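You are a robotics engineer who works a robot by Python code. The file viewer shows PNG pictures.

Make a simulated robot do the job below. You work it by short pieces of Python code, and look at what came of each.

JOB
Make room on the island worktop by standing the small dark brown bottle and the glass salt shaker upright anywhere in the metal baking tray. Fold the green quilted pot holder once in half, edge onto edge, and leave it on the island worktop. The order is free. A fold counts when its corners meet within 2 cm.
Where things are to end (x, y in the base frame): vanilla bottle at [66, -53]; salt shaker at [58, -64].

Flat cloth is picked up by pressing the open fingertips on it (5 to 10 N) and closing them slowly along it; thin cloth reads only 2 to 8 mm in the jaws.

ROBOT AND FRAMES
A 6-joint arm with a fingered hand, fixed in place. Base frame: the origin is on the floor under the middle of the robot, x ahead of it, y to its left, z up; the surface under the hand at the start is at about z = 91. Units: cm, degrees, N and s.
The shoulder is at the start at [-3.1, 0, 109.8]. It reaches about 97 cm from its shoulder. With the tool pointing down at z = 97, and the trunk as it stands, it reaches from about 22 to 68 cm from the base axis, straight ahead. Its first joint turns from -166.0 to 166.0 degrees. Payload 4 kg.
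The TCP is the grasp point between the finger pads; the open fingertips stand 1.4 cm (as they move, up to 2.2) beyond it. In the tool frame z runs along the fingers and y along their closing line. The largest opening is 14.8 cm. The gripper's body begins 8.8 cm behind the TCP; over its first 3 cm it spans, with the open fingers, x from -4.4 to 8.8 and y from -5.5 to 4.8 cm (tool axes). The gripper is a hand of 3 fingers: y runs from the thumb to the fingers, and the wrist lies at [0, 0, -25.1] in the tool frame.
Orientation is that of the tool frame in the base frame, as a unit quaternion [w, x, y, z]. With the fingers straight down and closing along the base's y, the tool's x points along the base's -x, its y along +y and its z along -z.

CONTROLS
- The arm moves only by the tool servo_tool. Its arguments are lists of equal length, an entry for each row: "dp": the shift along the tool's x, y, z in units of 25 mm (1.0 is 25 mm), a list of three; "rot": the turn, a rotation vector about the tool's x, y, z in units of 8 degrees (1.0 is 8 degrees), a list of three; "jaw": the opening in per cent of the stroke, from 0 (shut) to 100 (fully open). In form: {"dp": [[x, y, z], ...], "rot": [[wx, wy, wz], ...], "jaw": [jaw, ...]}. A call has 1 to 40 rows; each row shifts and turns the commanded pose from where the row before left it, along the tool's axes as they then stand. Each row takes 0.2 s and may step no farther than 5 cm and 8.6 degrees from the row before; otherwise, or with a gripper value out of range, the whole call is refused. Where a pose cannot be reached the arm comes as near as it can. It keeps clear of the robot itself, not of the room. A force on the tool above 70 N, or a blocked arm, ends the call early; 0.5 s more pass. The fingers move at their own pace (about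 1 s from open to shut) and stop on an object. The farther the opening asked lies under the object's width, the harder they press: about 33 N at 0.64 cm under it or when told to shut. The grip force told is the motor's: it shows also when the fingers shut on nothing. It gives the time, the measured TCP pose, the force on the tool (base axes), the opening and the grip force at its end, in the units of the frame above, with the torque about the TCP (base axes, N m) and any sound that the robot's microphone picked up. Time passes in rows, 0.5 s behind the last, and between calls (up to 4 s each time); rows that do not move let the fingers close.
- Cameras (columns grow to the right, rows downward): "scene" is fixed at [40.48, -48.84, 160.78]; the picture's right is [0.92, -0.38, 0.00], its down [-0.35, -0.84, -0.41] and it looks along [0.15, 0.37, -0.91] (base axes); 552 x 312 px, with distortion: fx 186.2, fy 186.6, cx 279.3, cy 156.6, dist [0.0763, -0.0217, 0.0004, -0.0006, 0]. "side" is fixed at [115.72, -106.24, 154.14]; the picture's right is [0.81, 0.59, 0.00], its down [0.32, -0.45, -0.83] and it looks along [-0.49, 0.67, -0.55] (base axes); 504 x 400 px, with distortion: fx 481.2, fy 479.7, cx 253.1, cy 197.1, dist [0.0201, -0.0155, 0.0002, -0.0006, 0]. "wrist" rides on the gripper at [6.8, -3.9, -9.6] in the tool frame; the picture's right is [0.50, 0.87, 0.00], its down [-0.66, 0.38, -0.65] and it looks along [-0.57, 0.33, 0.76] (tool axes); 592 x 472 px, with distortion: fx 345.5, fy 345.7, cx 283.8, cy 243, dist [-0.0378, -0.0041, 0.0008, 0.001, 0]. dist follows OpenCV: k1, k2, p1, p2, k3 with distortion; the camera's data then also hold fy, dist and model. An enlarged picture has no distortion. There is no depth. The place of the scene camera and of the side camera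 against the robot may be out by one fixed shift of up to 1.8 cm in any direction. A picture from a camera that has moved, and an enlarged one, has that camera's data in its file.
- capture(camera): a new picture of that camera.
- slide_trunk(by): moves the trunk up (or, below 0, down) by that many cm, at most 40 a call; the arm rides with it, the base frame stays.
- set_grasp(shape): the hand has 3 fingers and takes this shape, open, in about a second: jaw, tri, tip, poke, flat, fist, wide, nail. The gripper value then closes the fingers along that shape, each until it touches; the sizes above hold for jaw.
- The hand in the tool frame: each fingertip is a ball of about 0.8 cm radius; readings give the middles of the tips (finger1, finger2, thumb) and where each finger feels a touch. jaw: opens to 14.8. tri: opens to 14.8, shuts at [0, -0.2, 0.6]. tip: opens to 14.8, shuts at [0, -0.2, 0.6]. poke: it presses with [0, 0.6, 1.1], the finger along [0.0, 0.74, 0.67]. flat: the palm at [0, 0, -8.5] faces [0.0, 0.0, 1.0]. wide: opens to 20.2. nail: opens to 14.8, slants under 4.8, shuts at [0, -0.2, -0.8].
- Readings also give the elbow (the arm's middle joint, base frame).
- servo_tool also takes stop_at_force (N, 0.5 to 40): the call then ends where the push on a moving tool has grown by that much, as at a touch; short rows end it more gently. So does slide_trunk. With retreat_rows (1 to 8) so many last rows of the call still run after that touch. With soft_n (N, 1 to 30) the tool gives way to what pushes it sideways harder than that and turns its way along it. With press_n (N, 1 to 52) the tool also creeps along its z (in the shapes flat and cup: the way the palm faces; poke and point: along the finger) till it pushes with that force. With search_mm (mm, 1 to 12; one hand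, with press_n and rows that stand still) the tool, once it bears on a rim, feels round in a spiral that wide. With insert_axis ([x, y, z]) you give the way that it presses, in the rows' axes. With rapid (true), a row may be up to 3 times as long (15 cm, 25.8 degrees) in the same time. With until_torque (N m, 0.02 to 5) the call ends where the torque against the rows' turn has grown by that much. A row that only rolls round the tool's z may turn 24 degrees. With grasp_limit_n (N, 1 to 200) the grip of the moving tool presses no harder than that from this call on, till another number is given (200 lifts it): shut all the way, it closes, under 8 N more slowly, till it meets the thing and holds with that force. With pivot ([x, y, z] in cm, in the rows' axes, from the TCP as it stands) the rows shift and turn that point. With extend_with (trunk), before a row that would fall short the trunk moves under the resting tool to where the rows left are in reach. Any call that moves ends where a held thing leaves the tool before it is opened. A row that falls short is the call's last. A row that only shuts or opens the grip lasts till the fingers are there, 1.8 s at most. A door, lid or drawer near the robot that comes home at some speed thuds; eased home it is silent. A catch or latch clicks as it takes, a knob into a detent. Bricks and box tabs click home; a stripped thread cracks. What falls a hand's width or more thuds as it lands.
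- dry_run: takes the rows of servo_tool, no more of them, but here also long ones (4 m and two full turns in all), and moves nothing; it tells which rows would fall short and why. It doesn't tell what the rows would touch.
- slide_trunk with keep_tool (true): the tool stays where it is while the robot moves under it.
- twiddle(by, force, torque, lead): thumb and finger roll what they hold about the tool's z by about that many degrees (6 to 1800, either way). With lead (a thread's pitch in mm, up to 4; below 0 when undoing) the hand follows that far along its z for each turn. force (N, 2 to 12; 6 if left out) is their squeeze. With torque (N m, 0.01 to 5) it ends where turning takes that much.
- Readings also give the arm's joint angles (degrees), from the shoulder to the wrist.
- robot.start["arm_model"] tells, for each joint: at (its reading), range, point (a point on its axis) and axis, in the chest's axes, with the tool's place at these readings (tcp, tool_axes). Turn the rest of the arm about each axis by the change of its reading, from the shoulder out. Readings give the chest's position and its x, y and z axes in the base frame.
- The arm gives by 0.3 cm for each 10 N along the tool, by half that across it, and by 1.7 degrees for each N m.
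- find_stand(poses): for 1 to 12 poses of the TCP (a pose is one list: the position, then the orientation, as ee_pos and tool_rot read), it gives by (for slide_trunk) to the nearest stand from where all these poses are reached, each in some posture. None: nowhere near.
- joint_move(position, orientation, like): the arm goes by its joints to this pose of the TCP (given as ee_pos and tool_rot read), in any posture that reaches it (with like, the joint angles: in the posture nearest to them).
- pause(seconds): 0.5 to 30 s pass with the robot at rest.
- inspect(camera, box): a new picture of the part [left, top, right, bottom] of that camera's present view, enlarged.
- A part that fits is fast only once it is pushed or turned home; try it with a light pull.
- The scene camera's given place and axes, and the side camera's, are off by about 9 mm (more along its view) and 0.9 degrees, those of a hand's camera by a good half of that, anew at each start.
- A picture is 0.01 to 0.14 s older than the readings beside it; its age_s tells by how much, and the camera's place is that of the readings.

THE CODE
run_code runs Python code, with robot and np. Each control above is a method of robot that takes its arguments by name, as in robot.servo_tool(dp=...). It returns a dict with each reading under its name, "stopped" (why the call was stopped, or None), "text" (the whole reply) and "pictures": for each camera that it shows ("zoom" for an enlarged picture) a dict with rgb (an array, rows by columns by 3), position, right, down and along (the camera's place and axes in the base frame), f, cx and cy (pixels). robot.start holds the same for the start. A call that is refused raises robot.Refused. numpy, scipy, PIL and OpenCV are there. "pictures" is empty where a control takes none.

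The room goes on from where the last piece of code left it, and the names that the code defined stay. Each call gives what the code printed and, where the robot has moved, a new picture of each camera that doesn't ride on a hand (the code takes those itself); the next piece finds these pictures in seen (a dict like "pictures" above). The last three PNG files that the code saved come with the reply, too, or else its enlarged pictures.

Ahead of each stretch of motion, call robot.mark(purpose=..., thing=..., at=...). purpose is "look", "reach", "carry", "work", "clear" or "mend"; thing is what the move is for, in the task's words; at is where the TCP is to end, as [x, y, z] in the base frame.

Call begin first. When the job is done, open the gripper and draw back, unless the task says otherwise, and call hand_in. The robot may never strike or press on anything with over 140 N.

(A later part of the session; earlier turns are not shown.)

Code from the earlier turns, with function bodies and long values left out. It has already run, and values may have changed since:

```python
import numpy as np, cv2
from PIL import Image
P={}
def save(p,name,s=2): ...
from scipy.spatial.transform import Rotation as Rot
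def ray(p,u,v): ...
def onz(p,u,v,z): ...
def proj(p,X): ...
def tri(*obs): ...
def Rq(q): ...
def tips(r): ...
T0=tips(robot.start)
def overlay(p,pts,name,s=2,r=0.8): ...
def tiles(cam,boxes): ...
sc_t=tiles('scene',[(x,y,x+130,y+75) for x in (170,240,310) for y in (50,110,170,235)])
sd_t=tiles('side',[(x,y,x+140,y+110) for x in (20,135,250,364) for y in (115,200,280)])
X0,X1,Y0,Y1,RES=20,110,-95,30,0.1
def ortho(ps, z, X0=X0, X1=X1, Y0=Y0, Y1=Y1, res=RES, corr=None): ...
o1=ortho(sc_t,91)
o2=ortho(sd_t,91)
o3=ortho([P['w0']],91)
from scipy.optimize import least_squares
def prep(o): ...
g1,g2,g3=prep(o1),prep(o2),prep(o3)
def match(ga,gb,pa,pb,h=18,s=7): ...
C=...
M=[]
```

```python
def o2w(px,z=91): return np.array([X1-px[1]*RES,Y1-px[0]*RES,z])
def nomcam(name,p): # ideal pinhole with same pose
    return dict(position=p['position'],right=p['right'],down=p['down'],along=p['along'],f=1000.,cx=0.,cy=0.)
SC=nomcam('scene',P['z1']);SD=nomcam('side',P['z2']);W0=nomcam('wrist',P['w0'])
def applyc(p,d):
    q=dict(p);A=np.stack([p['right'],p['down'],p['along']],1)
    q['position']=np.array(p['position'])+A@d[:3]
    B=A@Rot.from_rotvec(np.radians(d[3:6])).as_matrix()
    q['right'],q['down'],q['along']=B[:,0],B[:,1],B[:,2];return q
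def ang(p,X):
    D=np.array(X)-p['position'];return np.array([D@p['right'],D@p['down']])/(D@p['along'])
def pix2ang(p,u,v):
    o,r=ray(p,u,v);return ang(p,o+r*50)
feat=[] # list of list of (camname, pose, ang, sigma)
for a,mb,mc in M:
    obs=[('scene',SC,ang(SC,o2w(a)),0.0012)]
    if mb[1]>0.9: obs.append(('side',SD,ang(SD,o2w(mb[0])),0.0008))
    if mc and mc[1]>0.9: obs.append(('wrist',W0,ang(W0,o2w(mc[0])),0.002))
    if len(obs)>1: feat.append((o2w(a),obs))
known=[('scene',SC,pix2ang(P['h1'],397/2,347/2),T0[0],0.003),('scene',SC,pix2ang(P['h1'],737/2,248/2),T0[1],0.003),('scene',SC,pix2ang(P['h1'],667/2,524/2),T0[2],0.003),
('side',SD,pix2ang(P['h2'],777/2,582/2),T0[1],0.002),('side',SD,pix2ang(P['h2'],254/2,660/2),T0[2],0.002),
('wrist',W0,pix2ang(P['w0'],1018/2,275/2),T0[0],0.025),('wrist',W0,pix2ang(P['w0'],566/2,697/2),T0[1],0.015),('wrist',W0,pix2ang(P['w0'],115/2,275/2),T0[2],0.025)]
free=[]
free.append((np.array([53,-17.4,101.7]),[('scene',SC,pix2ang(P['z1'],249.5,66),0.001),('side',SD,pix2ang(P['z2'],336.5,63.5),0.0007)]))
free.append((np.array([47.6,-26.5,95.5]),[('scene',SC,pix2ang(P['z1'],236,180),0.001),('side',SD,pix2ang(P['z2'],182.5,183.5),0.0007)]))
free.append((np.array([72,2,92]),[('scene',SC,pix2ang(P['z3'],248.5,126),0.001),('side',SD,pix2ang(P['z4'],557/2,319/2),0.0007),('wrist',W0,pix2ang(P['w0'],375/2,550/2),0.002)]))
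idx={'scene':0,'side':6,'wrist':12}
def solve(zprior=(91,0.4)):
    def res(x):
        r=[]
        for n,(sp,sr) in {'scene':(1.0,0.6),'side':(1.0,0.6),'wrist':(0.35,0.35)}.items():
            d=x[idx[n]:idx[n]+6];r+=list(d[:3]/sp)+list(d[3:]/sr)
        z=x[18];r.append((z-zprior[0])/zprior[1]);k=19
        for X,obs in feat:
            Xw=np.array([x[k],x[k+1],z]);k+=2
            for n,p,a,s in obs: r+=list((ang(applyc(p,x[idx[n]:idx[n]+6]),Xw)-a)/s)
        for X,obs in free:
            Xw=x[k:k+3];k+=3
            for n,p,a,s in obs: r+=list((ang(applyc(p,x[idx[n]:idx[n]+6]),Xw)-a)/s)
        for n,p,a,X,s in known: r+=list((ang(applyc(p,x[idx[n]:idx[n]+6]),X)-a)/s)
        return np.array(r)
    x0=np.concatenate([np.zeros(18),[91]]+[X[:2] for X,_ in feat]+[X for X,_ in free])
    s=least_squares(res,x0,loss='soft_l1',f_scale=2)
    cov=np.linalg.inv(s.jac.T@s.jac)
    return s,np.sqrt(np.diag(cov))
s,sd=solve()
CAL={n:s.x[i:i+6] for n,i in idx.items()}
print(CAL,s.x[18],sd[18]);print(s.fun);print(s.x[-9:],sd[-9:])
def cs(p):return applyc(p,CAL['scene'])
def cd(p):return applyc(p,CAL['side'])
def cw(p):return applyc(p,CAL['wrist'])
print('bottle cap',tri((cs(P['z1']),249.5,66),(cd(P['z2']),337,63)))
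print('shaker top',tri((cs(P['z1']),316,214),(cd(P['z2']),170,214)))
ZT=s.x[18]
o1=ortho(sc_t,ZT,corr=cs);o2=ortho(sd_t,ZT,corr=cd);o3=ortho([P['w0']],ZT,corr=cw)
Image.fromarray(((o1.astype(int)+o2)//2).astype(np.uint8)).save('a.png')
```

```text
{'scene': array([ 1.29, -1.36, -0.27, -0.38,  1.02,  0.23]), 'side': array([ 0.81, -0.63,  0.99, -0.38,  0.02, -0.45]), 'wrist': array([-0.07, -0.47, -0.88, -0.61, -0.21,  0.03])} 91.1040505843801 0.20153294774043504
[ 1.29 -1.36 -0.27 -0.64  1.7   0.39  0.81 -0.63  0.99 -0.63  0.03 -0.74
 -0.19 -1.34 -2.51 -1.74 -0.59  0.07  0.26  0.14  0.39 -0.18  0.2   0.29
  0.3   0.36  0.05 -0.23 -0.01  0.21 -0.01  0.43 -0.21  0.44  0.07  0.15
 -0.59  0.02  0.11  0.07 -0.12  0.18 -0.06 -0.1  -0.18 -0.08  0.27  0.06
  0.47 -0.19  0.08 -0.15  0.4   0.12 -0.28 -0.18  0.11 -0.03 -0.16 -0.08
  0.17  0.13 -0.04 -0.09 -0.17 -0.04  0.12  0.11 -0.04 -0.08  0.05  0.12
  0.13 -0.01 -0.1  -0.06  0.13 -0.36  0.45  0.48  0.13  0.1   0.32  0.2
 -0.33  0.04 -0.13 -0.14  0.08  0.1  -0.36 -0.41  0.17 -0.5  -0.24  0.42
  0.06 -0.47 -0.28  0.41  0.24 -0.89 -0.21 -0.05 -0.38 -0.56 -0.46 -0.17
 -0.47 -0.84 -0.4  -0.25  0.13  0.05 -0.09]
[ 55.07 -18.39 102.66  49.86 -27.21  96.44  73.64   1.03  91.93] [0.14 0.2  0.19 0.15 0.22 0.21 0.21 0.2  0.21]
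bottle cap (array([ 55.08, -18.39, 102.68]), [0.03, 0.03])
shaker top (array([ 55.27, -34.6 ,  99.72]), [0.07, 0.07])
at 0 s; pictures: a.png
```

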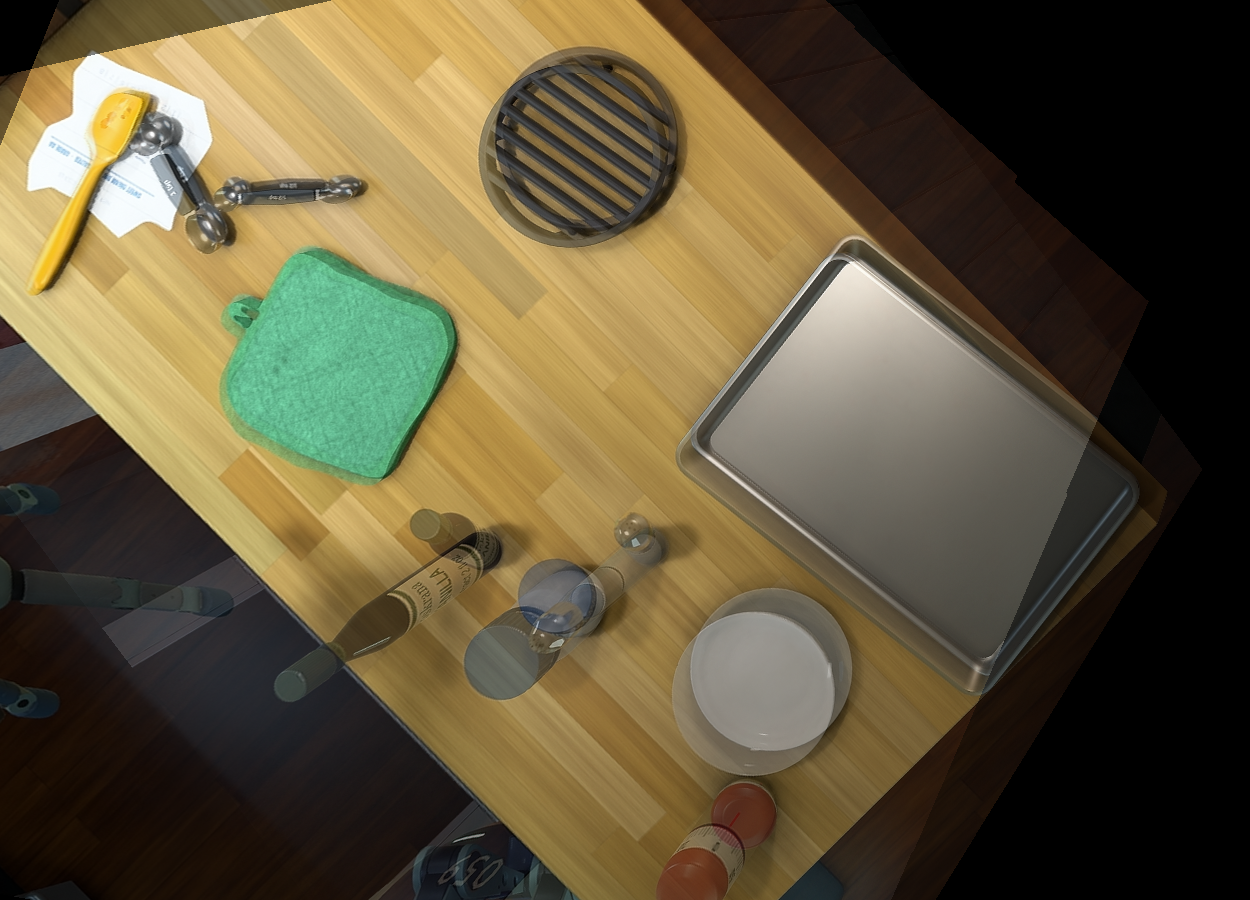

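```python
def qR(R):
    q=Rot.from_matrix(R).as_quat();return [float(q[3]),float(q[0]),float(q[1]),float(q[2])]
R0=Rq([0,0,1,0])
def Rz(a):return Rot.from_euler('z',a,degrees=True).as_matrix()
def orient(yaw,tilt=0,tdir=0):
    # yaw about base z from the start orientation; fingers lean by tilt toward azimuth tdir
    ax=np.array([np.sin(np.radians(tdir)),-np.cos(np.radians(tdir)),0])
    return Rot.from_rotvec(ax*np.radians(tilt)).as_matrix()@Rz(yaw)@R0
print(orient(0,30,0)[:,2])
for name,p in [('bottle',[55.1,-18.4,98]),('btarget',[66,-53,98.5]),('starget',[58,-64,96.5]),('hold near',[65,-1,92.5]),('hold far',[80,-8,92.5]),('hold far hi',[76,-8,100])]:
    az=np.degrees(np.arctan2(p[1],p[0]))
    for t in (0,10,20,30,45):
        r=robot.find_stand(poses=[p+qR(orient(az,t,az))])
        print(name,t,{k:v for k,v in r.items() if k not in('pictures','stopped','text')} , r['text'][:200].replace('\n',' | '))
```

```text
[ 0.5   0.   -0.87]
bottle 0 {'by': 0.0} by: 0.0
bottle 10 {'by': 0.0} by: 0.0
bottle 20 {'by': 0.0} by: 0.0
bottle 30 {'by': 0.0} by: 0.0
bottle 45 {'by': 0.0} by: 0.0
btarget 0 {'by': None} by: None
btarget 10 {'by': None} by: None
btarget 20 {'by': None} by: None
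btarget 30 {'by': None} by: None
btarget 45 {'by': None} by: None
starget 0 {'by': None} by: None
starget 10 {'by': None} by: None
starget 20 {'by': None} by: None
starget 30 {'by': None} by: None
starget 45 {'by': None} by: None
hold near 0 {'by': 0.0} by: 0.0
hold near 10 {'by': 0.0} by: 0.0
hold near 20 {'by': 0.0} by: 0.0
hold near 30 {'by': 0.0} by: 0.0
hold near 45 {'by': 0.0} by: 0.0
hold far 0 {'by': None} by: None
hold far 10 {'by': None} by: None
hold far 20 {'by': None} by: None
hold far 30 {'by': None} by: None
hold far 45 {'by': 0.0} by: 0.0
hold far hi 0 {'by': None} by: None
hold far hi 10 {'by': None} by: None
hold far hi 20 {'by': None} by: None
hold far hi 30 {'by': 0.0} by: 0.0
hold far hi 45 {'by': 0.0} by: 0.0
at 0 s; pictures: scene, side
```

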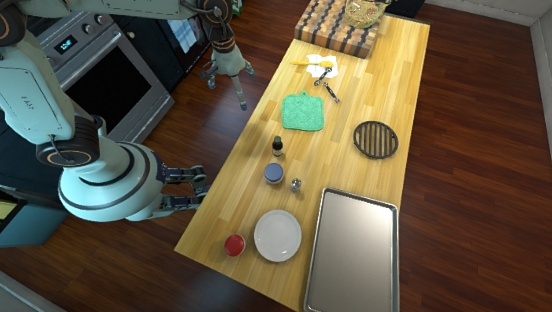

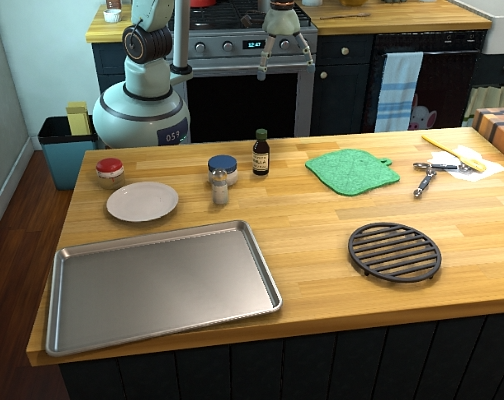

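```python
cur={'p':np.array(robot.start['ee_pos'],float),'R':Rq(robot.start['tool_rot'])}
def rows_from(poses,p,R):
    dp=[];rot=[]
    for p2,R2 in poses:
        dp.append((R.T@(np.array(p2)-p)/2.5).tolist());rot.append((np.degrees(Rot.from_matrix(R.T@R2).as_rotvec())/8).tolist());p=np.array(p2,float);R=R2
    return dp,rot
def dry(poses,jaw=50):
    dp,rot=rows_from(poses,cur['p'],cur['R'])
    return robot.dry_run(dp=dp,rot=rot,jaw=[jaw]*len(dp))
for name,p in [('btarget',[66,-53,96]),('starget',[58,-64,96])]:
    az=np.degrees(np.arctan2(p[1],p[0]+3.1))
    for t in (20,35,40,45,50,60):
        r=dry([(p,orient(az+180-1e-3 if 0 else az,t,az))])
        r2=robot.find_stand(poses=[p+qR(orient(az,t,az))])
        print(name,t,r['text'].replace('\n',' | '),r2['by'])
for z in (60,70,80,90,100,110,120):
    print(z,[(x,robot.find_stand(poses=[[x,0,z]+qR(orient(0))])['by']) for x in (62,64,66,68,70,73,76)])
```

```text
btarget 20 would fall short: row 1 (row 1: the arm is stretched; short by 11.0 cm and 8.0 degrees; no clear posture reaches the last pose from here; with extend_with the robot looks for a place from which the rows are in reach) | fingertips at the last pose, as now bent (base frame): [[63.3, -45.6, 93.0], [73.9, -53.7, 97.9], [61.1, -59.4, 95.5]] None
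btarget 35 would fall short: row 1 (row 1: the arm is stretched; short by 0.8 cm and 1.0 degrees; the last pose is in reach with the trunk moved by 5.0 cm; with extend_with the robot looks for a place from which the rows are in reach) | fingertips at the last pose, as now bent (base frame): [[64.1, -46.2, 91.5], [73.4, -53.3, 99.6], [61.3, -59.5, 95.5]] None
btarget 40 every row is in reach | fingertips at the last pose, as now bent (base frame): [[64.5, -46.5, 91.0], [73.1, -53.1, 100.1], [61.3, -59.5, 95.6]] None
btarget 45 every row is in reach | fingertips at the last pose, as now bent (base frame): [[64.8, -46.7, 90.6], [72.8, -52.9, 100.6], [61.3, -59.6, 95.6]] None
btarget 50 every row is in reach | fingertips at the last pose, as now bent (base frame): [[65.2, -47.0, 90.2], [72.4, -52.6, 101.1], [61.3, -59.6, 95.6]] 0.0
btarget 60 would fall short: row 1 (row 1: joint 6 at its end (1 is at the shoulder); short by 4.7 cm and 6.0 degrees; another posture of the arm reaches the last pose; with extend_with the robot looks for a place from which the rows are in reach) | fingertips at the last pose, as now bent (base frame): [[66.1, -47.7, 89.6], [71.7, -52.0, 101.9], [61.4, -59.6, 95.7]] 0.0
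starget 20 would fall short: row 1 (row 1: the arm is stretched; short by 13.0 cm and 10.0 degrees; no clear posture reaches the last pose from here; with extend_with the robot looks for a place from which the rows are in reach) | fingertips at the last pose, as now bent (base frame): [[56.5, -56.3, 93.0], [65.7, -65.9, 97.9], [52.2, -69.6, 95.5]] None
starget 35 would fall short: row 1 (row 1: the arm is stretched; short by 3.2 cm and 3.0 degrees; no clear posture reaches the last pose from here; it does with the tool turned by [-22.0, -21.0, 0.0] degrees about the base axes; with extend_with the robot looks for a place from which the rows are in reach) | fingertips at the last pose, as now bent (base frame): [[57.2, -57.0, 91.5], [65.2, -65.4, 99.6], [52.3, -69.7, 95.5]] None
starget 40 every row is in reach | fingertips at the last pose, as now bent (base frame): [[57.4, -57.3, 91.0], [65.0, -65.2, 100.1], [52.3, -69.7, 95.6]] None
starget 45 every row is in reach | fingertips at the last pose, as now bent (base frame): [[57.8, -57.6, 90.6], [64.7, -64.9, 100.6], [52.3, -69.8, 95.6]] None
starget 50 every row is in reach | fingertips at the last pose, as now bent (base frame): [[58.1, -58.0, 90.2], [64.4, -64.6, 101.1], [52.4, -69.8, 95.6]] None
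starget 60 every row is in reach | fingertips at the last pose, as now bent (base frame): [[58.8, -58.8, 89.6], [63.7, -63.9, 101.9], [52.4, -69.8, 95.7]] 0.0
60 [(62, -20.0), (64, -20.0), (66, -20.0), (68, None), (70, None), (73, None), (76, None)]
70 [(62, -20.0), (64, -20.0), (66, -20.0), (68, None), (70, None), (73, None), (76, None)]
80 [(62, 0.0), (64, 0.0), (66, None), (68, None), (70, None), (73, None), (76, None)]
90 [(62, 0.0), (64, 0.0), (66, None), (68, None), (70, None), (73, None), (76, None)]
100 [(62, 0.0), (64, None), (66, None), (68, None), (70, None), (73, None), (76, None)]
110 [(62, None), (64, None), (66, None), (68, None), (70, None), (73, None), (76, None)]
120 [(62, None), (64, None), (66, None), (68, None), (70, None), (73, None), (76, None)]
at 0 s; pictures: scene, side
```

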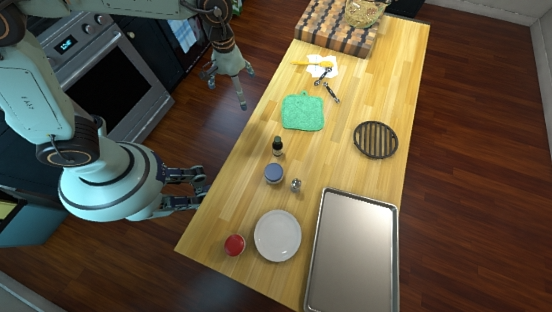

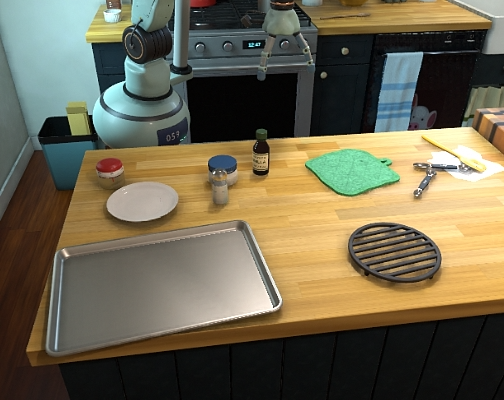

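```python
def gridview(ps,z,corr,box=(55,92,-24,16),res=0.04,pts=(),step=5):
    x0,x1,y0,y1=box
    o=ortho(ps,z,x0,x1,y0,y1,res,corr).copy()
    for x in range(int(np.ceil(x0/step))*step,int(x1)+1,step):
        r=int(round((x1-x)/res));cv2.line(o,(0,r),(12,r),(255,0,0),1);cv2.putText(o,str(x),(14,r+4),0,0.45,(255,0,0),1)
        for y in range(int(np.ceil(y0/step))*step,int(y1)+1,step):
            c=int(round((y1-y)/res));cv2.drawMarker(o,(c,r),(255,0,0),cv2.MARKER_CROSS,7,1)
    for y in range(int(np.ceil(y0/step))*step,int(y1)+1,step):
        c=int(round((y1-y)/res));cv2.putText(o,str(y),(c-10,14),0,0.45,(255,0,0),1)
    for q in pts: cv2.circle(o,(int(round((y1-q[1])/res)),int(round((x1-q[0])/res))),int(0.8/res),(255,0,255),1)
    return o
Image.fromarray(gridview([P['z3']],92.0,cs)).save('a.png')
Image.fromarray(gridview([P['z4']],92.0,cd)).save('b.png')
Image.fromarray(gridview([P['w0']],92.0,cw)).save('c.png')
```

```text
at 0 s; pictures: a.png, b.png, c.png
```

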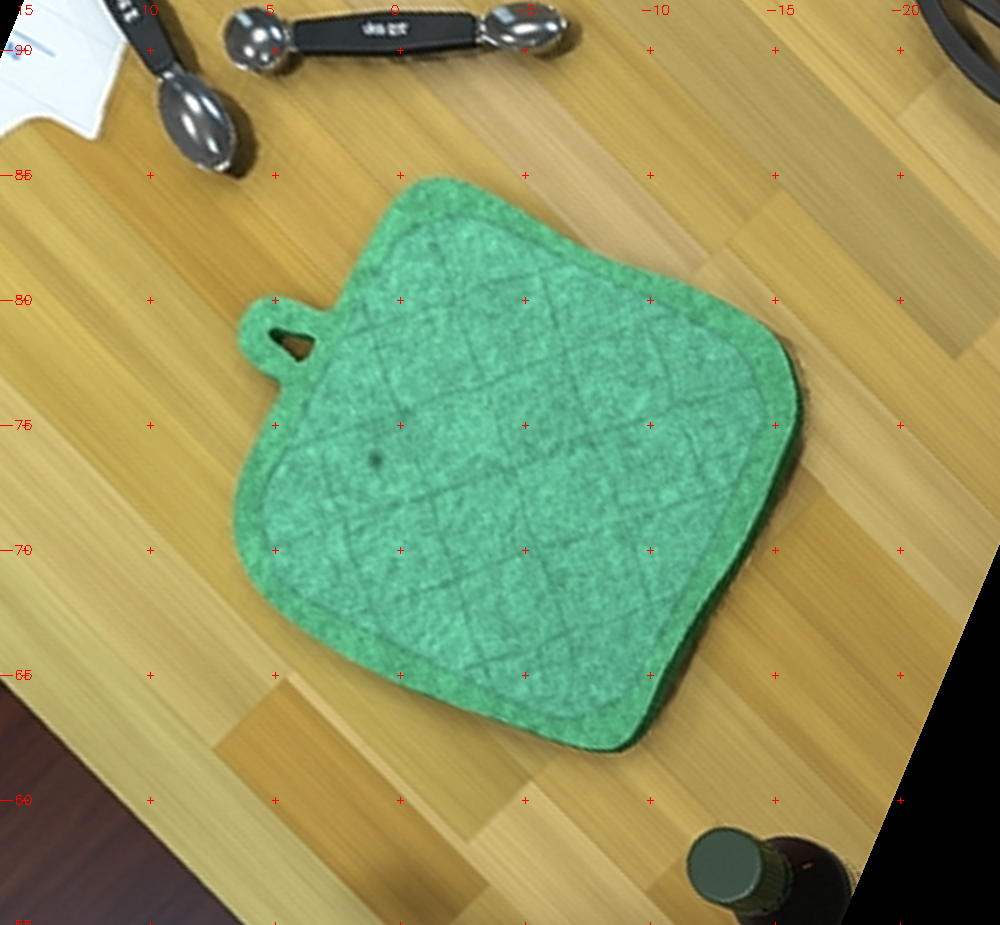

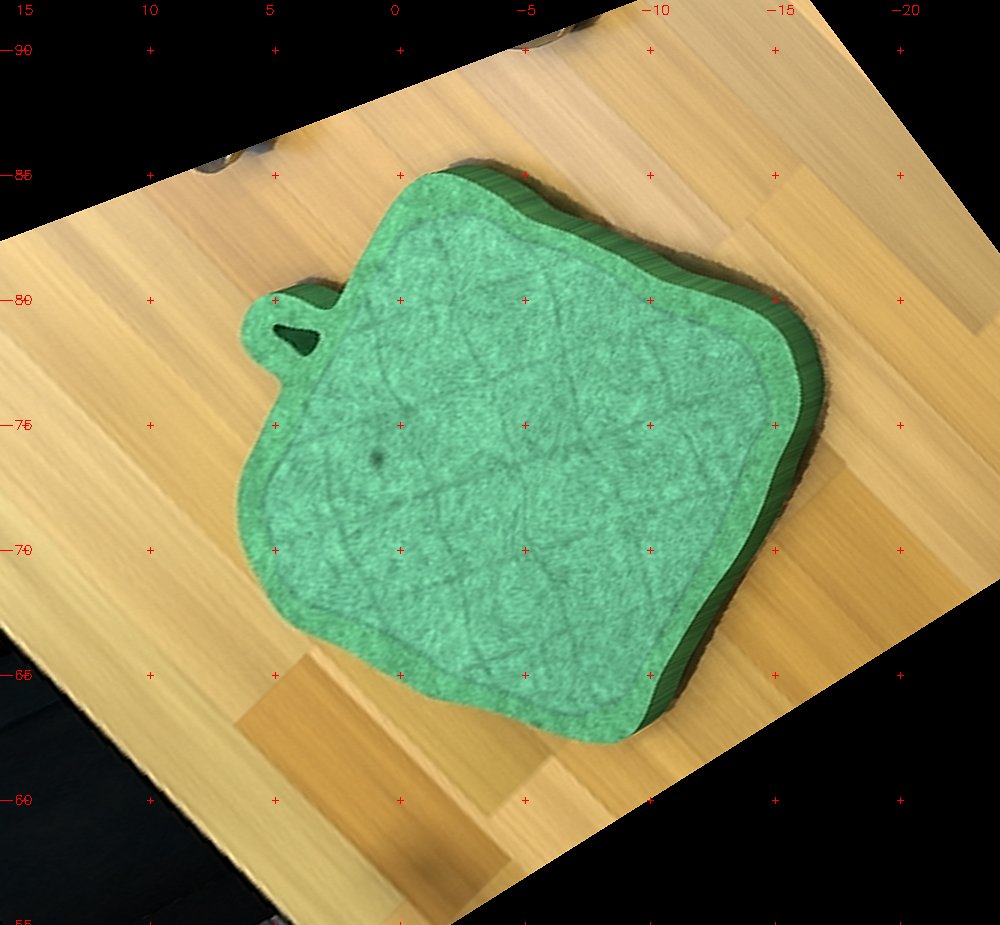

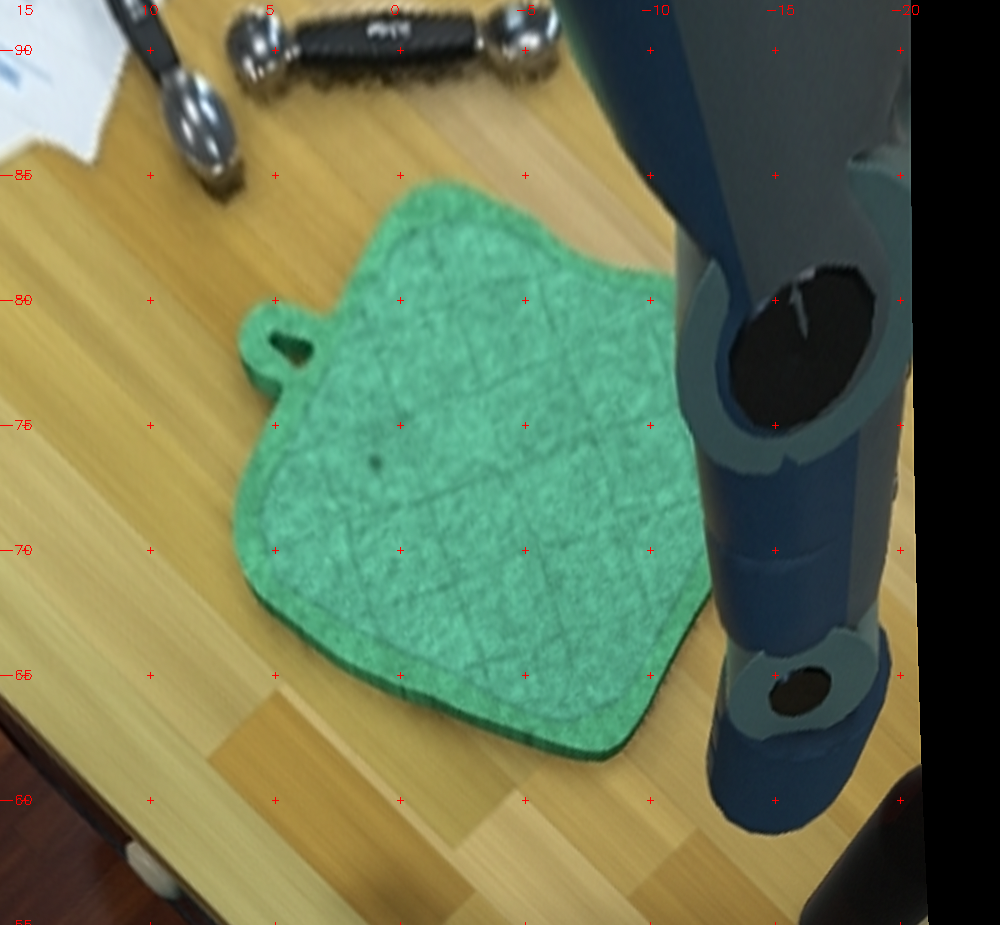

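```python
from scipy.interpolate import CubicSpline, PchipInterpolator
from scipy.spatial.transform import RotationSpline
# object profile check
def draw_cyl(im,p,c,prof,s,col=(255,0,0)):
    for z,r in prof:
        t=np.linspace(0,2*np.pi,60);X=np.stack([c[0]+r*np.cos(t),c[1]+r*np.sin(t),np.full(60,z)],1)
        uv=((proj(p,X)+0.5)*s-0.5).round().astype(np.int32);cv2.polylines(im,[uv],True,col,1)
BOT=np.array([55.08,-18.39]);SHK=np.array([55.27,-34.6]);JAR=np.array([49.86,-27.21])
bprof=[(91.3,2.05),(97.8,2.05),(100.2,1.1),(102.68,1.33)];sprof=[(91.2,1.95),(97.3,1.75),(98.6,1.65)]
for nm,p in (('a.png',cd(P['z2'])),('b.png',cs(P['z1']))):
    im=cv2.resize(p['rgb'],None,fx=2,fy=2,interpolation=cv2.INTER_CUBIC)
    draw_cyl(im,p,BOT,bprof,2);draw_cyl(im,p,SHK,sprof,2);draw_cyl(im,p,JAR,[(96.44,3.4)],2);Image.fromarray(im).save(nm)
cur['jaw']=100
def resample(fn,vmax=3.5,wmax=8.0,ramp=2.5,jmax=14,N=400):
    # fn(s)->(p,R,jaw), s in 0..1 ; returns rows with ease in and out
    S=np.linspace(0,1,N+1);F=[fn(s) for s in S]
    c=[max(np.linalg.norm(b[0]-a[0])/(vmax(s) if callable(vmax) else vmax),np.degrees(Rot.from_matrix(a[1].T@b[1]).magnitude())/wmax,abs(b[2]-a[2])/jmax,1e-6) for a,b,s in zip(F[:-1],F[1:],S)]
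    C=np.concatenate([[0],np.cumsum(c)]);n=int(np.ceil(C[-1]+ramp*0.8))
    while True:
        k=np.arange(n)+0.5;w=np.clip(np.minimum(k,n-k)/ramp+0.1,0,1)
        if w.sum()>=C[-1]:break
        n+=1
    u=np.cumsum(w)/w.sum()*C[-1]
    return [fn(float(np.interp(x,C,S))) for x in u]
def bez(pts,s):
    pts=[np.array(p,float) for p in pts]
    while len(pts)>1: pts=[a*(1-s)+b*s for a,b in zip(pts[:-1],pts[1:])]
    return pts[0]
def sm(s,a=0,b=1):
    t=np.clip((s-a)/(b-a),0,1);return t*t*(3-2*t)
def lin(s,a=0,b=1): return float(np.clip((s-a)/(b-a),0,1))
def mk(path):
    dp,rot=rows_from([(p,R) for p,R,j in path],cur['p'],cur['R'])
    return dict(dp=dp,rot=rot,jaw=[float(j) for p,R,j in path])
def check(path):
    print(len(path),'rows;',robot.dry_run(**mk(path))['text'])
last={}
def upd(r):
    global last;last=r
    cur['p']=np.array(r['ee_pos'],float);cur['R']=Rq(r['tool_rot'])
def go(path,quiet=False,**kw):
    r=robot.servo_tool(**mk(path),**kw);upd(r);cur['jaw']=path[-1][2]
    if not quiet: print(r['text'])
    print('err',cur['p']-path[-1][0],round(float(np.degrees(Rot.from_matrix(cur['R'].T@path[-1][1]).magnitude())),2),'stopped',r['stopped'])
    return r
def hand_spheres(p,R,jaw):
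    r=14.8*jaw/200+0.8;S=[]
    for a in (30,150,270):
        e=np.array([np.cos(np.radians(a)),np.sin(np.radians(a)),0])
        for rr,z,rad in [(r,1.1,1.1),(r+0.2,-0.7,1.1),(0.75*r+1.6,-2.4,1.2),(0.65*r+2,-4,1.3),(0.35*r+3,-6.4,1.2),(3.8,-8.8,1.3)]:
            S.append((e*rr+[0,0,z],rad))
    S+=[(np.array([0,0,-12.5]),4.8),(np.array([7.3,-4.2,-10.4]),2.6),(np.array([0,0,-19]),5),(np.array([0,0,-25]),5.5)]
    return [(p+R@c,rad) for c,rad in S]
OBS={'bottle':(BOT,2.05,98.5),'cap':(BOT,1.35,102.7),'shaker':(SHK,1.95,99.7),'jar':(JAR,3.6,96.5),'plate':(np.array([42.8,-46.3]),8,93.3)}
def clear(path,table=True):
    out={}
    for i,(p,R,j) in enumerate(path):
        for c,rad in hand_spheres(p,R,j):
            for n,(xy,r,top) in OBS.items():
                d=np.hypot(max(np.linalg.norm(c[:2]-xy)-r,0),max(c[2]-top,0))-rad
                if d<out.get(n,(99,))[0]:out[n]=(round(float(d),1),i)
            if table and c[2]-rad-91.1<out.get('table',(99,))[0]:out['table']=(round(float(c[2]-rad-91.1),1),i)
    print(out)
TILT=42
def grasp_pose(xy,h,az,c=-1.3,deep=0.3,tipz=1.2,tilt=TILT):
    R=orient(az-180,tilt,az);a=np.array([np.cos(np.radians(az)),np.sin(np.radians(az)),0])
    return np.array([xy[0],xy[1],h])+a*deep-R@np.array([0,c,tipz]),R
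azB=-20
gB,RB=grasp_pose(BOT,95.8,azB);preB=gB-RB[:,2]*8
print(gB,preB,RB)
p0=cur['p'].copy()
def f1(s): return bez([p0,p0+[-1,-7,0],preB-RB[:,2]*5,preB],s),orient((azB-180)*s,TILT*sm(s),azB),100+(60-100)*lin(s,0.1,0.7)
path1=resample(f1,wmax=8.4);check(path1);clear(path1)
clear([(preB+(gB-preB)*s,RB,60) for s in np.linspace(0,1,9)])
```

```text
[ 54.16 -19.44  96.69] [ 49.13 -17.61 102.64] [[ 0.7  -0.34  0.63]
 [-0.25 -0.94 -0.23]
 [ 0.67  0.   -0.74]]
27 rows; every row is in reach
fingertips at the last pose, as now bent (base frame): [[53.0, -23.2, 107.0], [43.1, -19.6, 97.5], [52.3, -9.8, 102.2]]
{'bottle': (4.4, 26), 'cap': (2.5, 25), 'shaker': (11.6, 26), 'jar': (4.8, 26), 'plate': (18.6, 23), 'table': (6.6, 26)}
{'bottle': (0.8, 8), 'cap': (1.4, 8), 'shaker': (8.4, 8), 'jar': (1.6, 8), 'plate': (17.4, 8), 'table': (0.6, 8)}
at 0 s; pictures: scene, side, a.png, b.png
```

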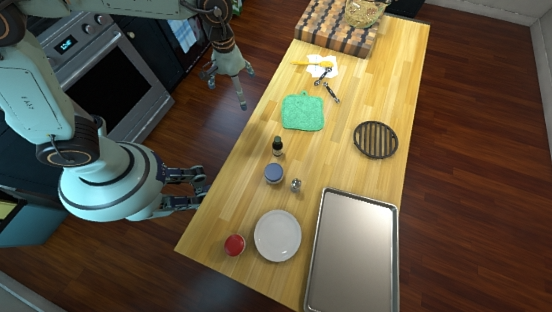

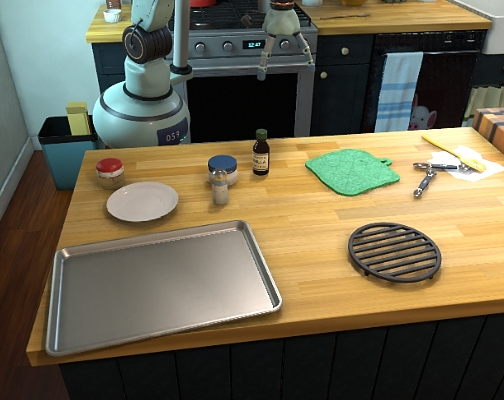

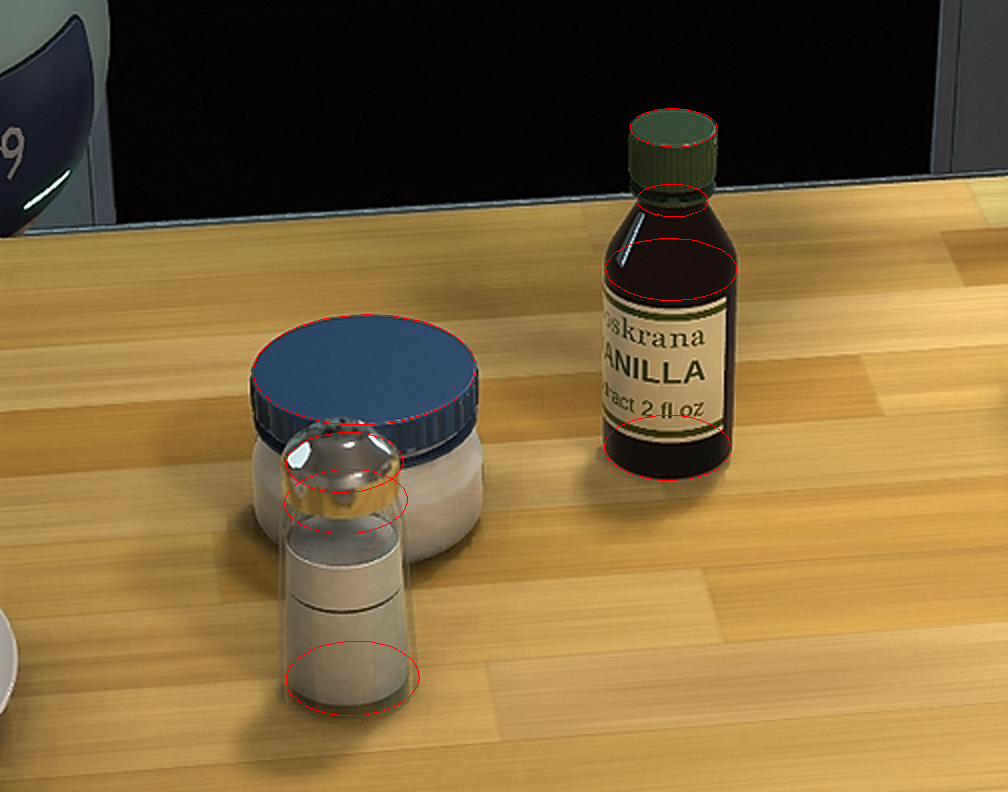

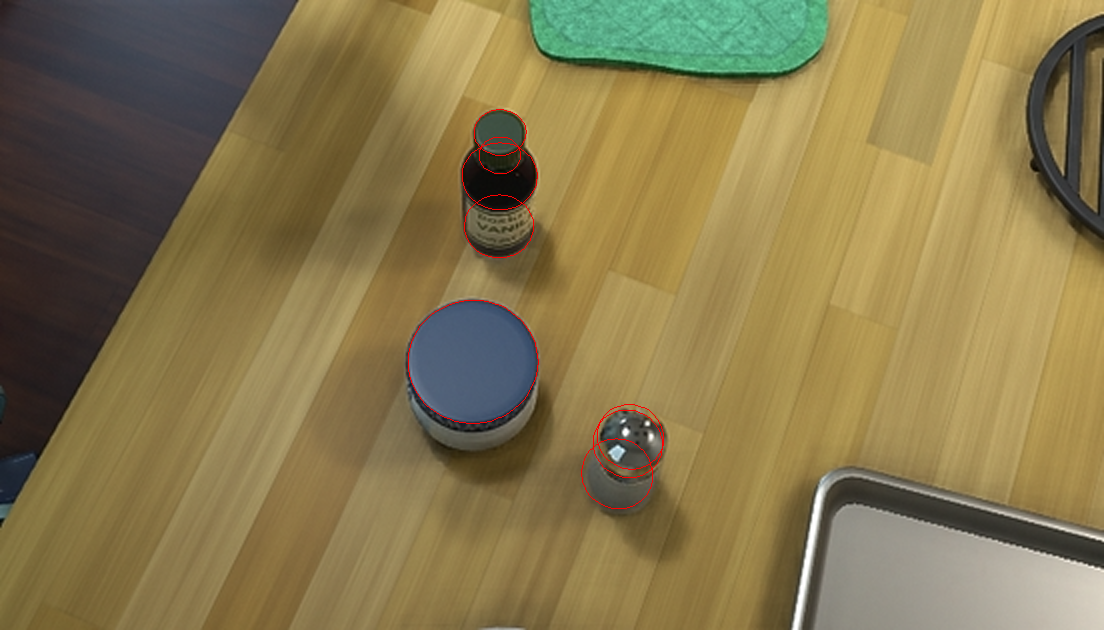

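```python
SHK=np.array([55.3,-34.85]);OBS['shaker']=(SHK,1.95,99.7)
robot.mark(purpose='reach',thing='small dark brown bottle',at=gB.round(1).tolist())
r=go(path1)
P['w1']=robot.capture(camera='wrist')['pictures']['wrist']
T1=tips(r);print(T1)
P['s1']=robot.inspect(camera='side',box=[170,70,310,200])['pictures']['zoom']
P['c1']=robot.inspect(camera='scene',box=[215,120,325,200])['pictures']['zoom']
def view(p,name,cyl=(),pts=(),s=2):
    im=cv2.resize(p['rgb'],None,fx=s,fy=s,interpolation=cv2.INTER_CUBIC).copy()
    for c,prof in cyl: draw_cyl(im,p,c,prof,s)
    for X in pts:
        uv=proj(p,X)[0];d=np.dot(np.array(X)-p['position'],p['along'])
        c=tuple(int(round(a)) for a in (uv+0.5)*s-0.5);cv2.circle(im,c,max(2,int(p['f']*0.8/d*s)),(255,255,0),1)
    Image.fromarray(im).save(name)
view(cw(P['w1']),'a.png',[(BOT,bprof)],T1);view(cd(P['s1']),'b.png',[],T1);view(cs(P['c1']),'c.png',[],T1)
```

```text
time_s: 6.3
ee_pos: [49.2, -17.51, 102.71]
tool_rot: [0.061, 0.919, -0.162, 0.353]
ft_force: [0.1, -0.6, -1.1]
torque: [0.0, 0.01, -0.01]
finger_gap: 8.83
grasp_force: 0.1
shape: jaw
fingertips: [[4.52, 2.65, 0.58], [-4.51, 2.55, 0.68], [0.02, -5.23, 0.57]]
joint angles: [18.9, 5.9, 0.0, 125.4, 143.4, 2.3, -50.5]
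elbow: [9.9, -2.29, 145.19]
joints allow a turn about the tool's z of: [240.0, -150.0]
trunk travel left (down, up): [-25.0, 6.7]
chest position: [-5.86, -0.06, 110.36]
chest axes: [[0.988, 0.0, -0.1543], [0.0, 1.0, 0.0001], [0.1543, -0.0001, 0.988]]
err [0.07 0.1  0.07] 0.14 stopped None
[[ 51.82 -21.28 105.3 ]
 [ 45.61 -18.91  99.18]
 [ 51.36 -12.73 102.31]]
at 6 s; pictures: scene, side, a.png, b.png, c.png
```

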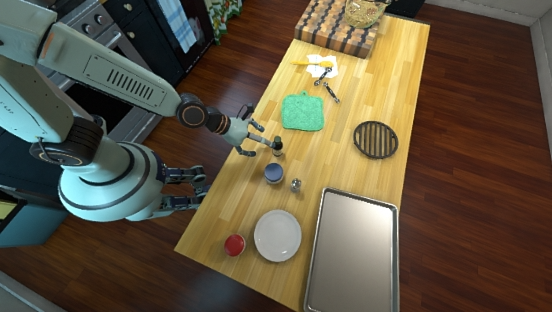

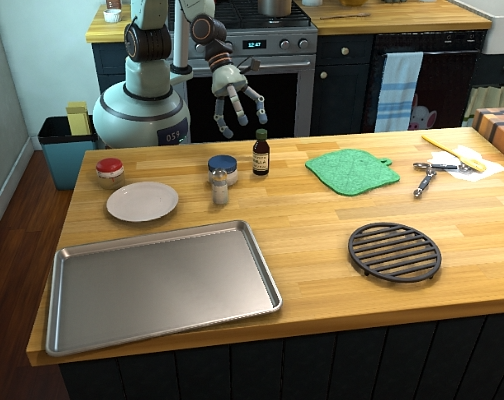

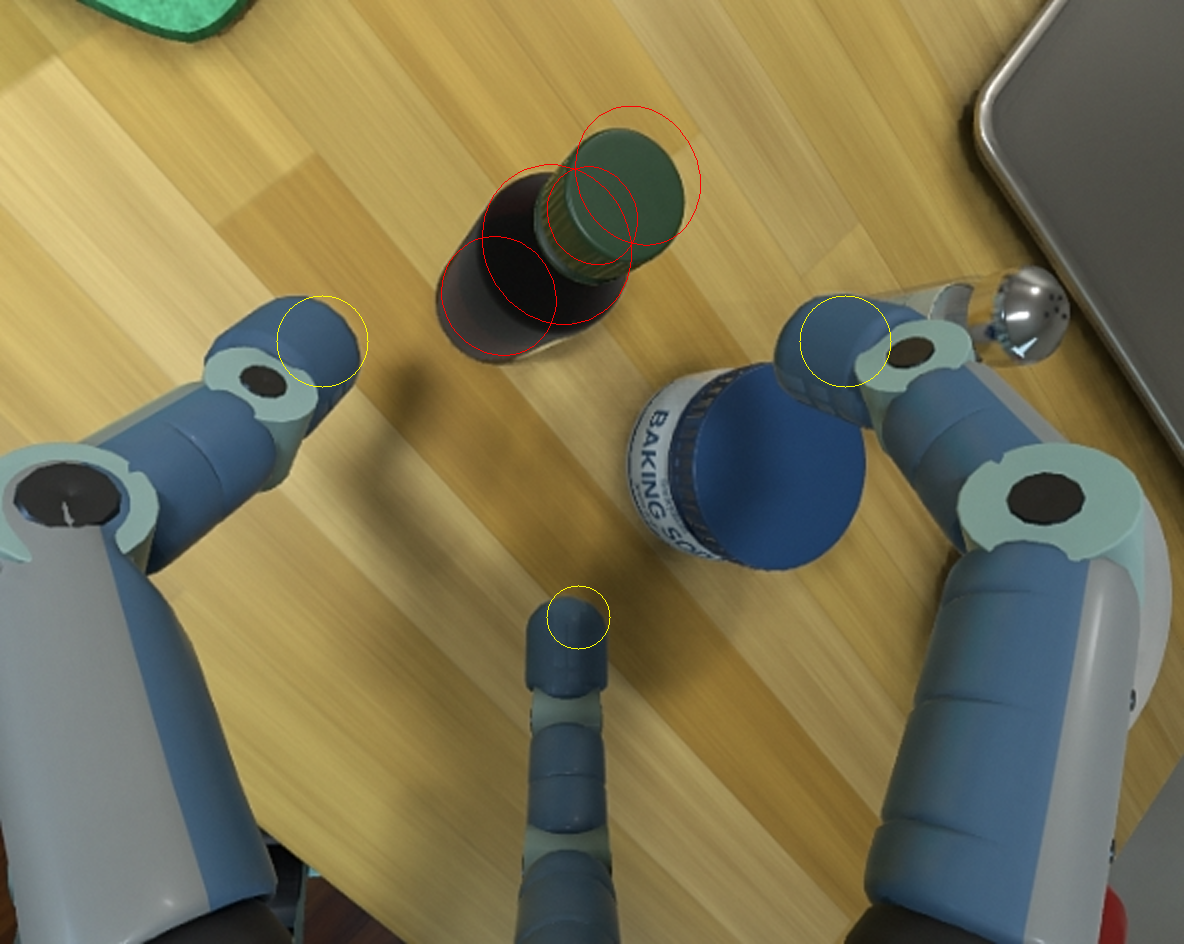

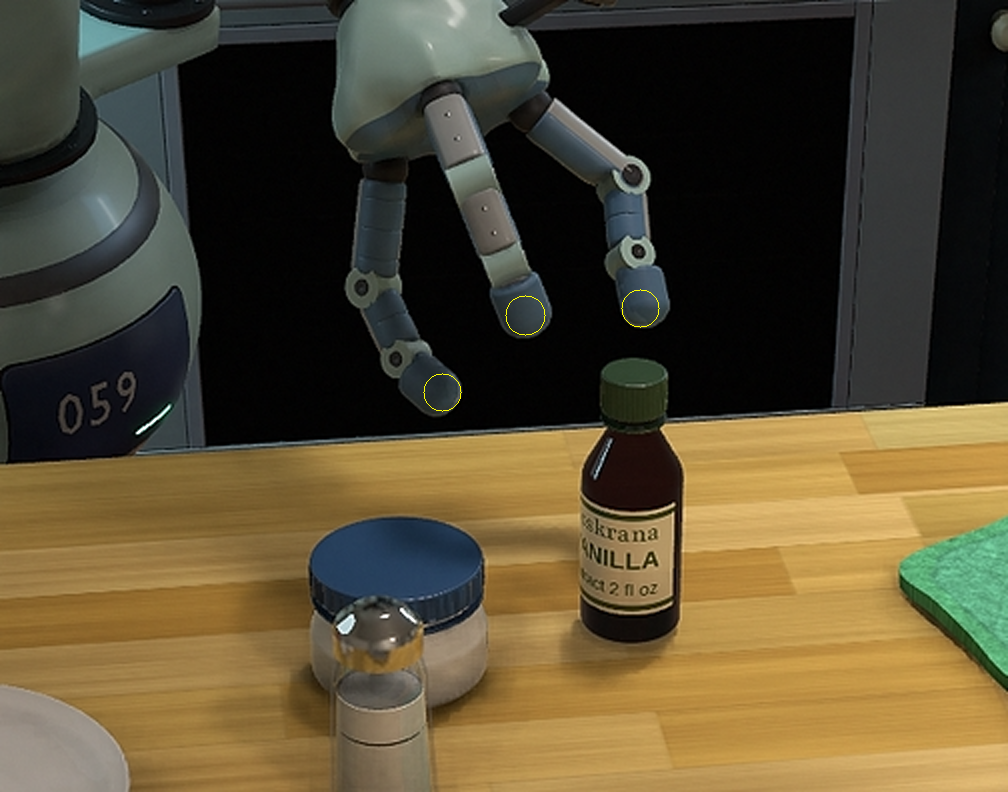

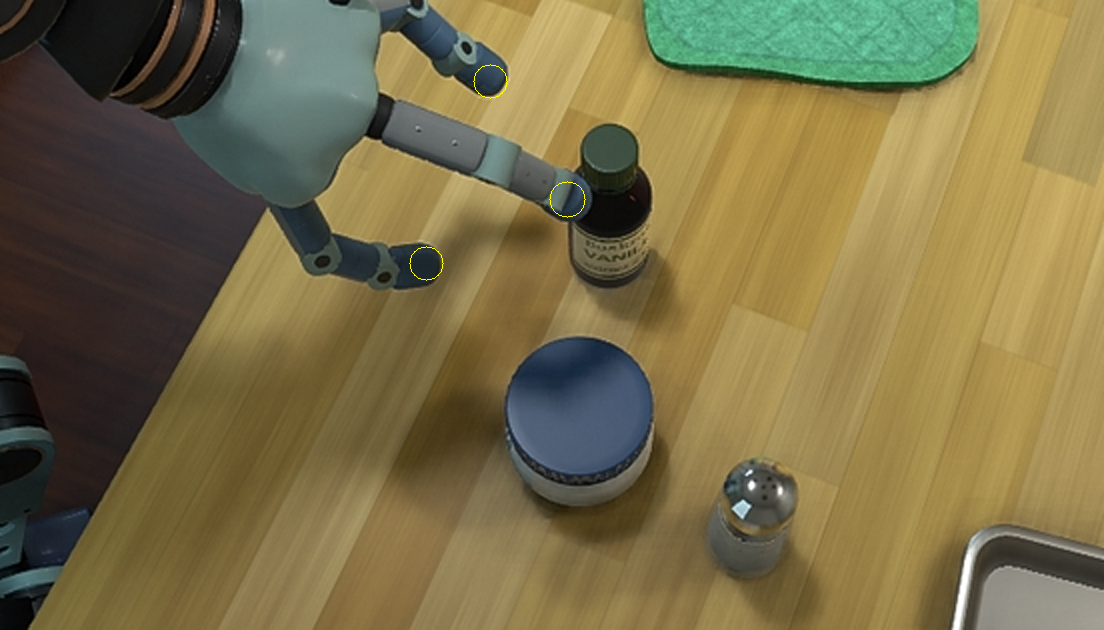

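```python
AM=robot.start['arm_model']
def fk(q,chest_p,chest_R):
    R=np.eye(3);t=np.zeros(3);pts=[]
    for i in range(7):
        ax=np.array(AM['axis'][i]);pt=np.array(AM['point'][i]);pts.append(chest_p+chest_R@(R@pt+t))
        if np.linalg.norm(ax)<.5: continue
        Ri=Rot.from_rotvec(ax/np.linalg.norm(ax)*np.radians(q[i]-AM['at'][i])).as_matrix()
        t=t+R@(pt-Ri@pt);R=R@Ri
    return chest_p+chest_R@(R@np.array(AM['tcp'])+t),chest_R@R@np.array(AM['tool_axes']).T,pts
def chest(r): return np.array(r['chest position']),np.array(r['chest axes']).T
print(fk(last['joint angles'],*chest(last))[:2],cur['p'],cur['R'])
act=[0,1,3,4,5,6]
def ikpath(path,q0=None,sub=4,show=True):
    q=np.array(last['joint angles'] if q0 is None else q0,float);ch=chest(last);out=[]
    pp,Rp=fk(q,*ch)[:2]
    for p,R,j in path:
        rv=Rot.from_matrix(Rp.T@R).as_rotvec()
        for k in range(1,sub+1):
            pt=pp+(p-pp)*k/sub;Rt=Rp@Rot.from_rotvec(rv*k/sub).as_matrix();qa=q.copy()
            def res(x):
                qq=q.copy();qq[act]=x;a,b,_=fk(qq,*ch)
                return np.concatenate([a-pt,np.degrees(Rot.from_matrix(b.T@Rt).as_rotvec()),0.003*(x-qa[act])])
            s=least_squares(res,q[act],method='lm');q[act]=s.x
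        pp,Rp=p,R;out.append(q.copy())
        if show: print(p.round(1),q[act].round(0),round(float(np.linalg.norm(s.fun[:6])),2))
    return out
gB,RB=grasp_pose(BOT,95.9,azB,tipz=0.6)
p0=cur['p'].copy()
path2=resample(lambda s:(bez([p0,gB-RB[:,2]*3.5,gB],s),RB,60),vmax=1.8,ramp=2)
qs=ikpath(path2);check(path2);clear(path2)
TB=np.array([66,-53.]);azTB=-40
tB,RTB=grasp_pose(TB,95.9+0.2,azTB,tipz=0.6)
def f3(s): return bez([gB,gB+[0,0,10],gB+[9,-1,14],tB+[2,7,12],tB+[0,0,8],tB+[0,0,1.2]],s),orient(azB-180+(azTB-azB)*sm(s,0.1,0.9),TILT,azB+(azTB-azB)*sm(s,0.1,0.9)),0
path3=resample(f3,vmax=3)
_=ikpath(path3,qs[-1]);check(path2+path3)
```

```text
(array([ 49.28, -17.45, 102.74]), array([[ 0.7 , -0.34,  0.63],
       [-0.25, -0.94, -0.23],
       [ 0.67, -0.  , -0.74]])) [ 49.2  -17.51 102.71] [[ 0.7  -0.34  0.63]
 [-0.25 -0.94 -0.23]
 [ 0.67 -0.   -0.74]]
[ 49.5 -17.6 102.3] [ 19.   7. 125. 149.   3. -56.] 0.0
[ 50.4 -18.  101.3] [ 19.   9. 124. 158.   3. -65.] 0.0
[ 51.4 -18.4 100.1] [ 19.  12. 122. 164.   5. -71.] 0.0
[ 52.4 -18.8  98.9] [ 19.  14. 121. 167.   5. -74.] 0.0
[ 53.3 -19.1  97.8] [ 19.  17. 119. 169.   6. -76.] 0.0
[ 54.2 -19.4  96.8] [ 19.  19. 118. 170.   7. -77.] 0.0
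[ 54.5 -19.6  96.3] [ 19.  20. 117. 170.   7. -77.] 0.0
7 rows; every row is in reach
fingertips at the last pose, as now bent (base frame): [[57.1, -23.2, 98.9], [50.8, -20.9, 92.8], [56.6, -14.7, 95.8]]
{'bottle': (0.8, 5), 'cap': (1.4, 5), 'shaker': (8.6, 6), 'jar': (1.5, 6), 'plate': (17.4, 6), 'table': (0.3, 6)}
[ 54.6 -19.6  97.2] [ 19.  19. 117. 168.   6. -75.] 0.0
[ 54.9 -19.7  99.3] [ 19.  17. 115. 152.   3. -59.] 0.0
[ 55.9 -20.3 102. ] [ 19.  15. 112.  34.   3.  58.] 0.02
[ 57.3 -21.6 104.2] [ 20.  15. 107.  13.   7.  80.] 0.0
[ 58.8 -23.7 105.7] [ 22.  17. 102.   9.  11.  84.] 0.0
[ 60.2 -26.2 106.7] [23. 19. 96.  7. 14. 87.] 0.0
[ 61.3 -28.9 107.2] [25. 22. 91.  6. 17. 88.] 0.0
[ 62.3 -31.7 107.4] [27. 25. 86.  6. 20. 88.] 0.0
[ 63.2 -34.5 107.4] [28. 28. 80.  5. 22. 89.] 0.0
[ 63.9 -37.4 107.2] [30. 31. 75.  5. 24. 90.] 0.0
[ 64.4 -40.3 106.9] [32. 35. 69.  5. 26. 90.] 0.0
[ 64.9 -43.2 106.3] [33. 39. 63.  5. 29. 91.] 0.0
[ 65.2 -46.1 105.5] [35. 43. 57.  4. 31. 91.] 0.0
[ 65.3 -48.8 104.4] [36. 47. 50.  4. 33. 92.] 0.0
[ 65.3 -51.4 102.9] [38. 52. 44.  4. 35. 92.] 0.0
[ 65.2 -53.3 100.6] [39. 56. 40.  5. 35. 91.] 0.0
[ 65.1 -53.9  98.6] [39. 58. 39.  6. 34. 90.] 0.0
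[ 65.1 -53.9  97.7] [39. 59. 40.  6. 33. 90.] 0.0
25 rows; would fall short: row 10, 11, 12, 13, 14 (row 10: the arm can't take that pose from this posture; short by 1.7 cm and 0.0 degrees; another posture of the arm reaches the last pose; with extend_with the robot looks for a place from which the rows are in reach)
fingertips at the last pose, as now bent (base frame): [[66.2, -58.3, 100.3], [61.0, -54.0, 94.3], [68.6, -50.1, 97.3]]
at 6 s; pictures: scene, side
```

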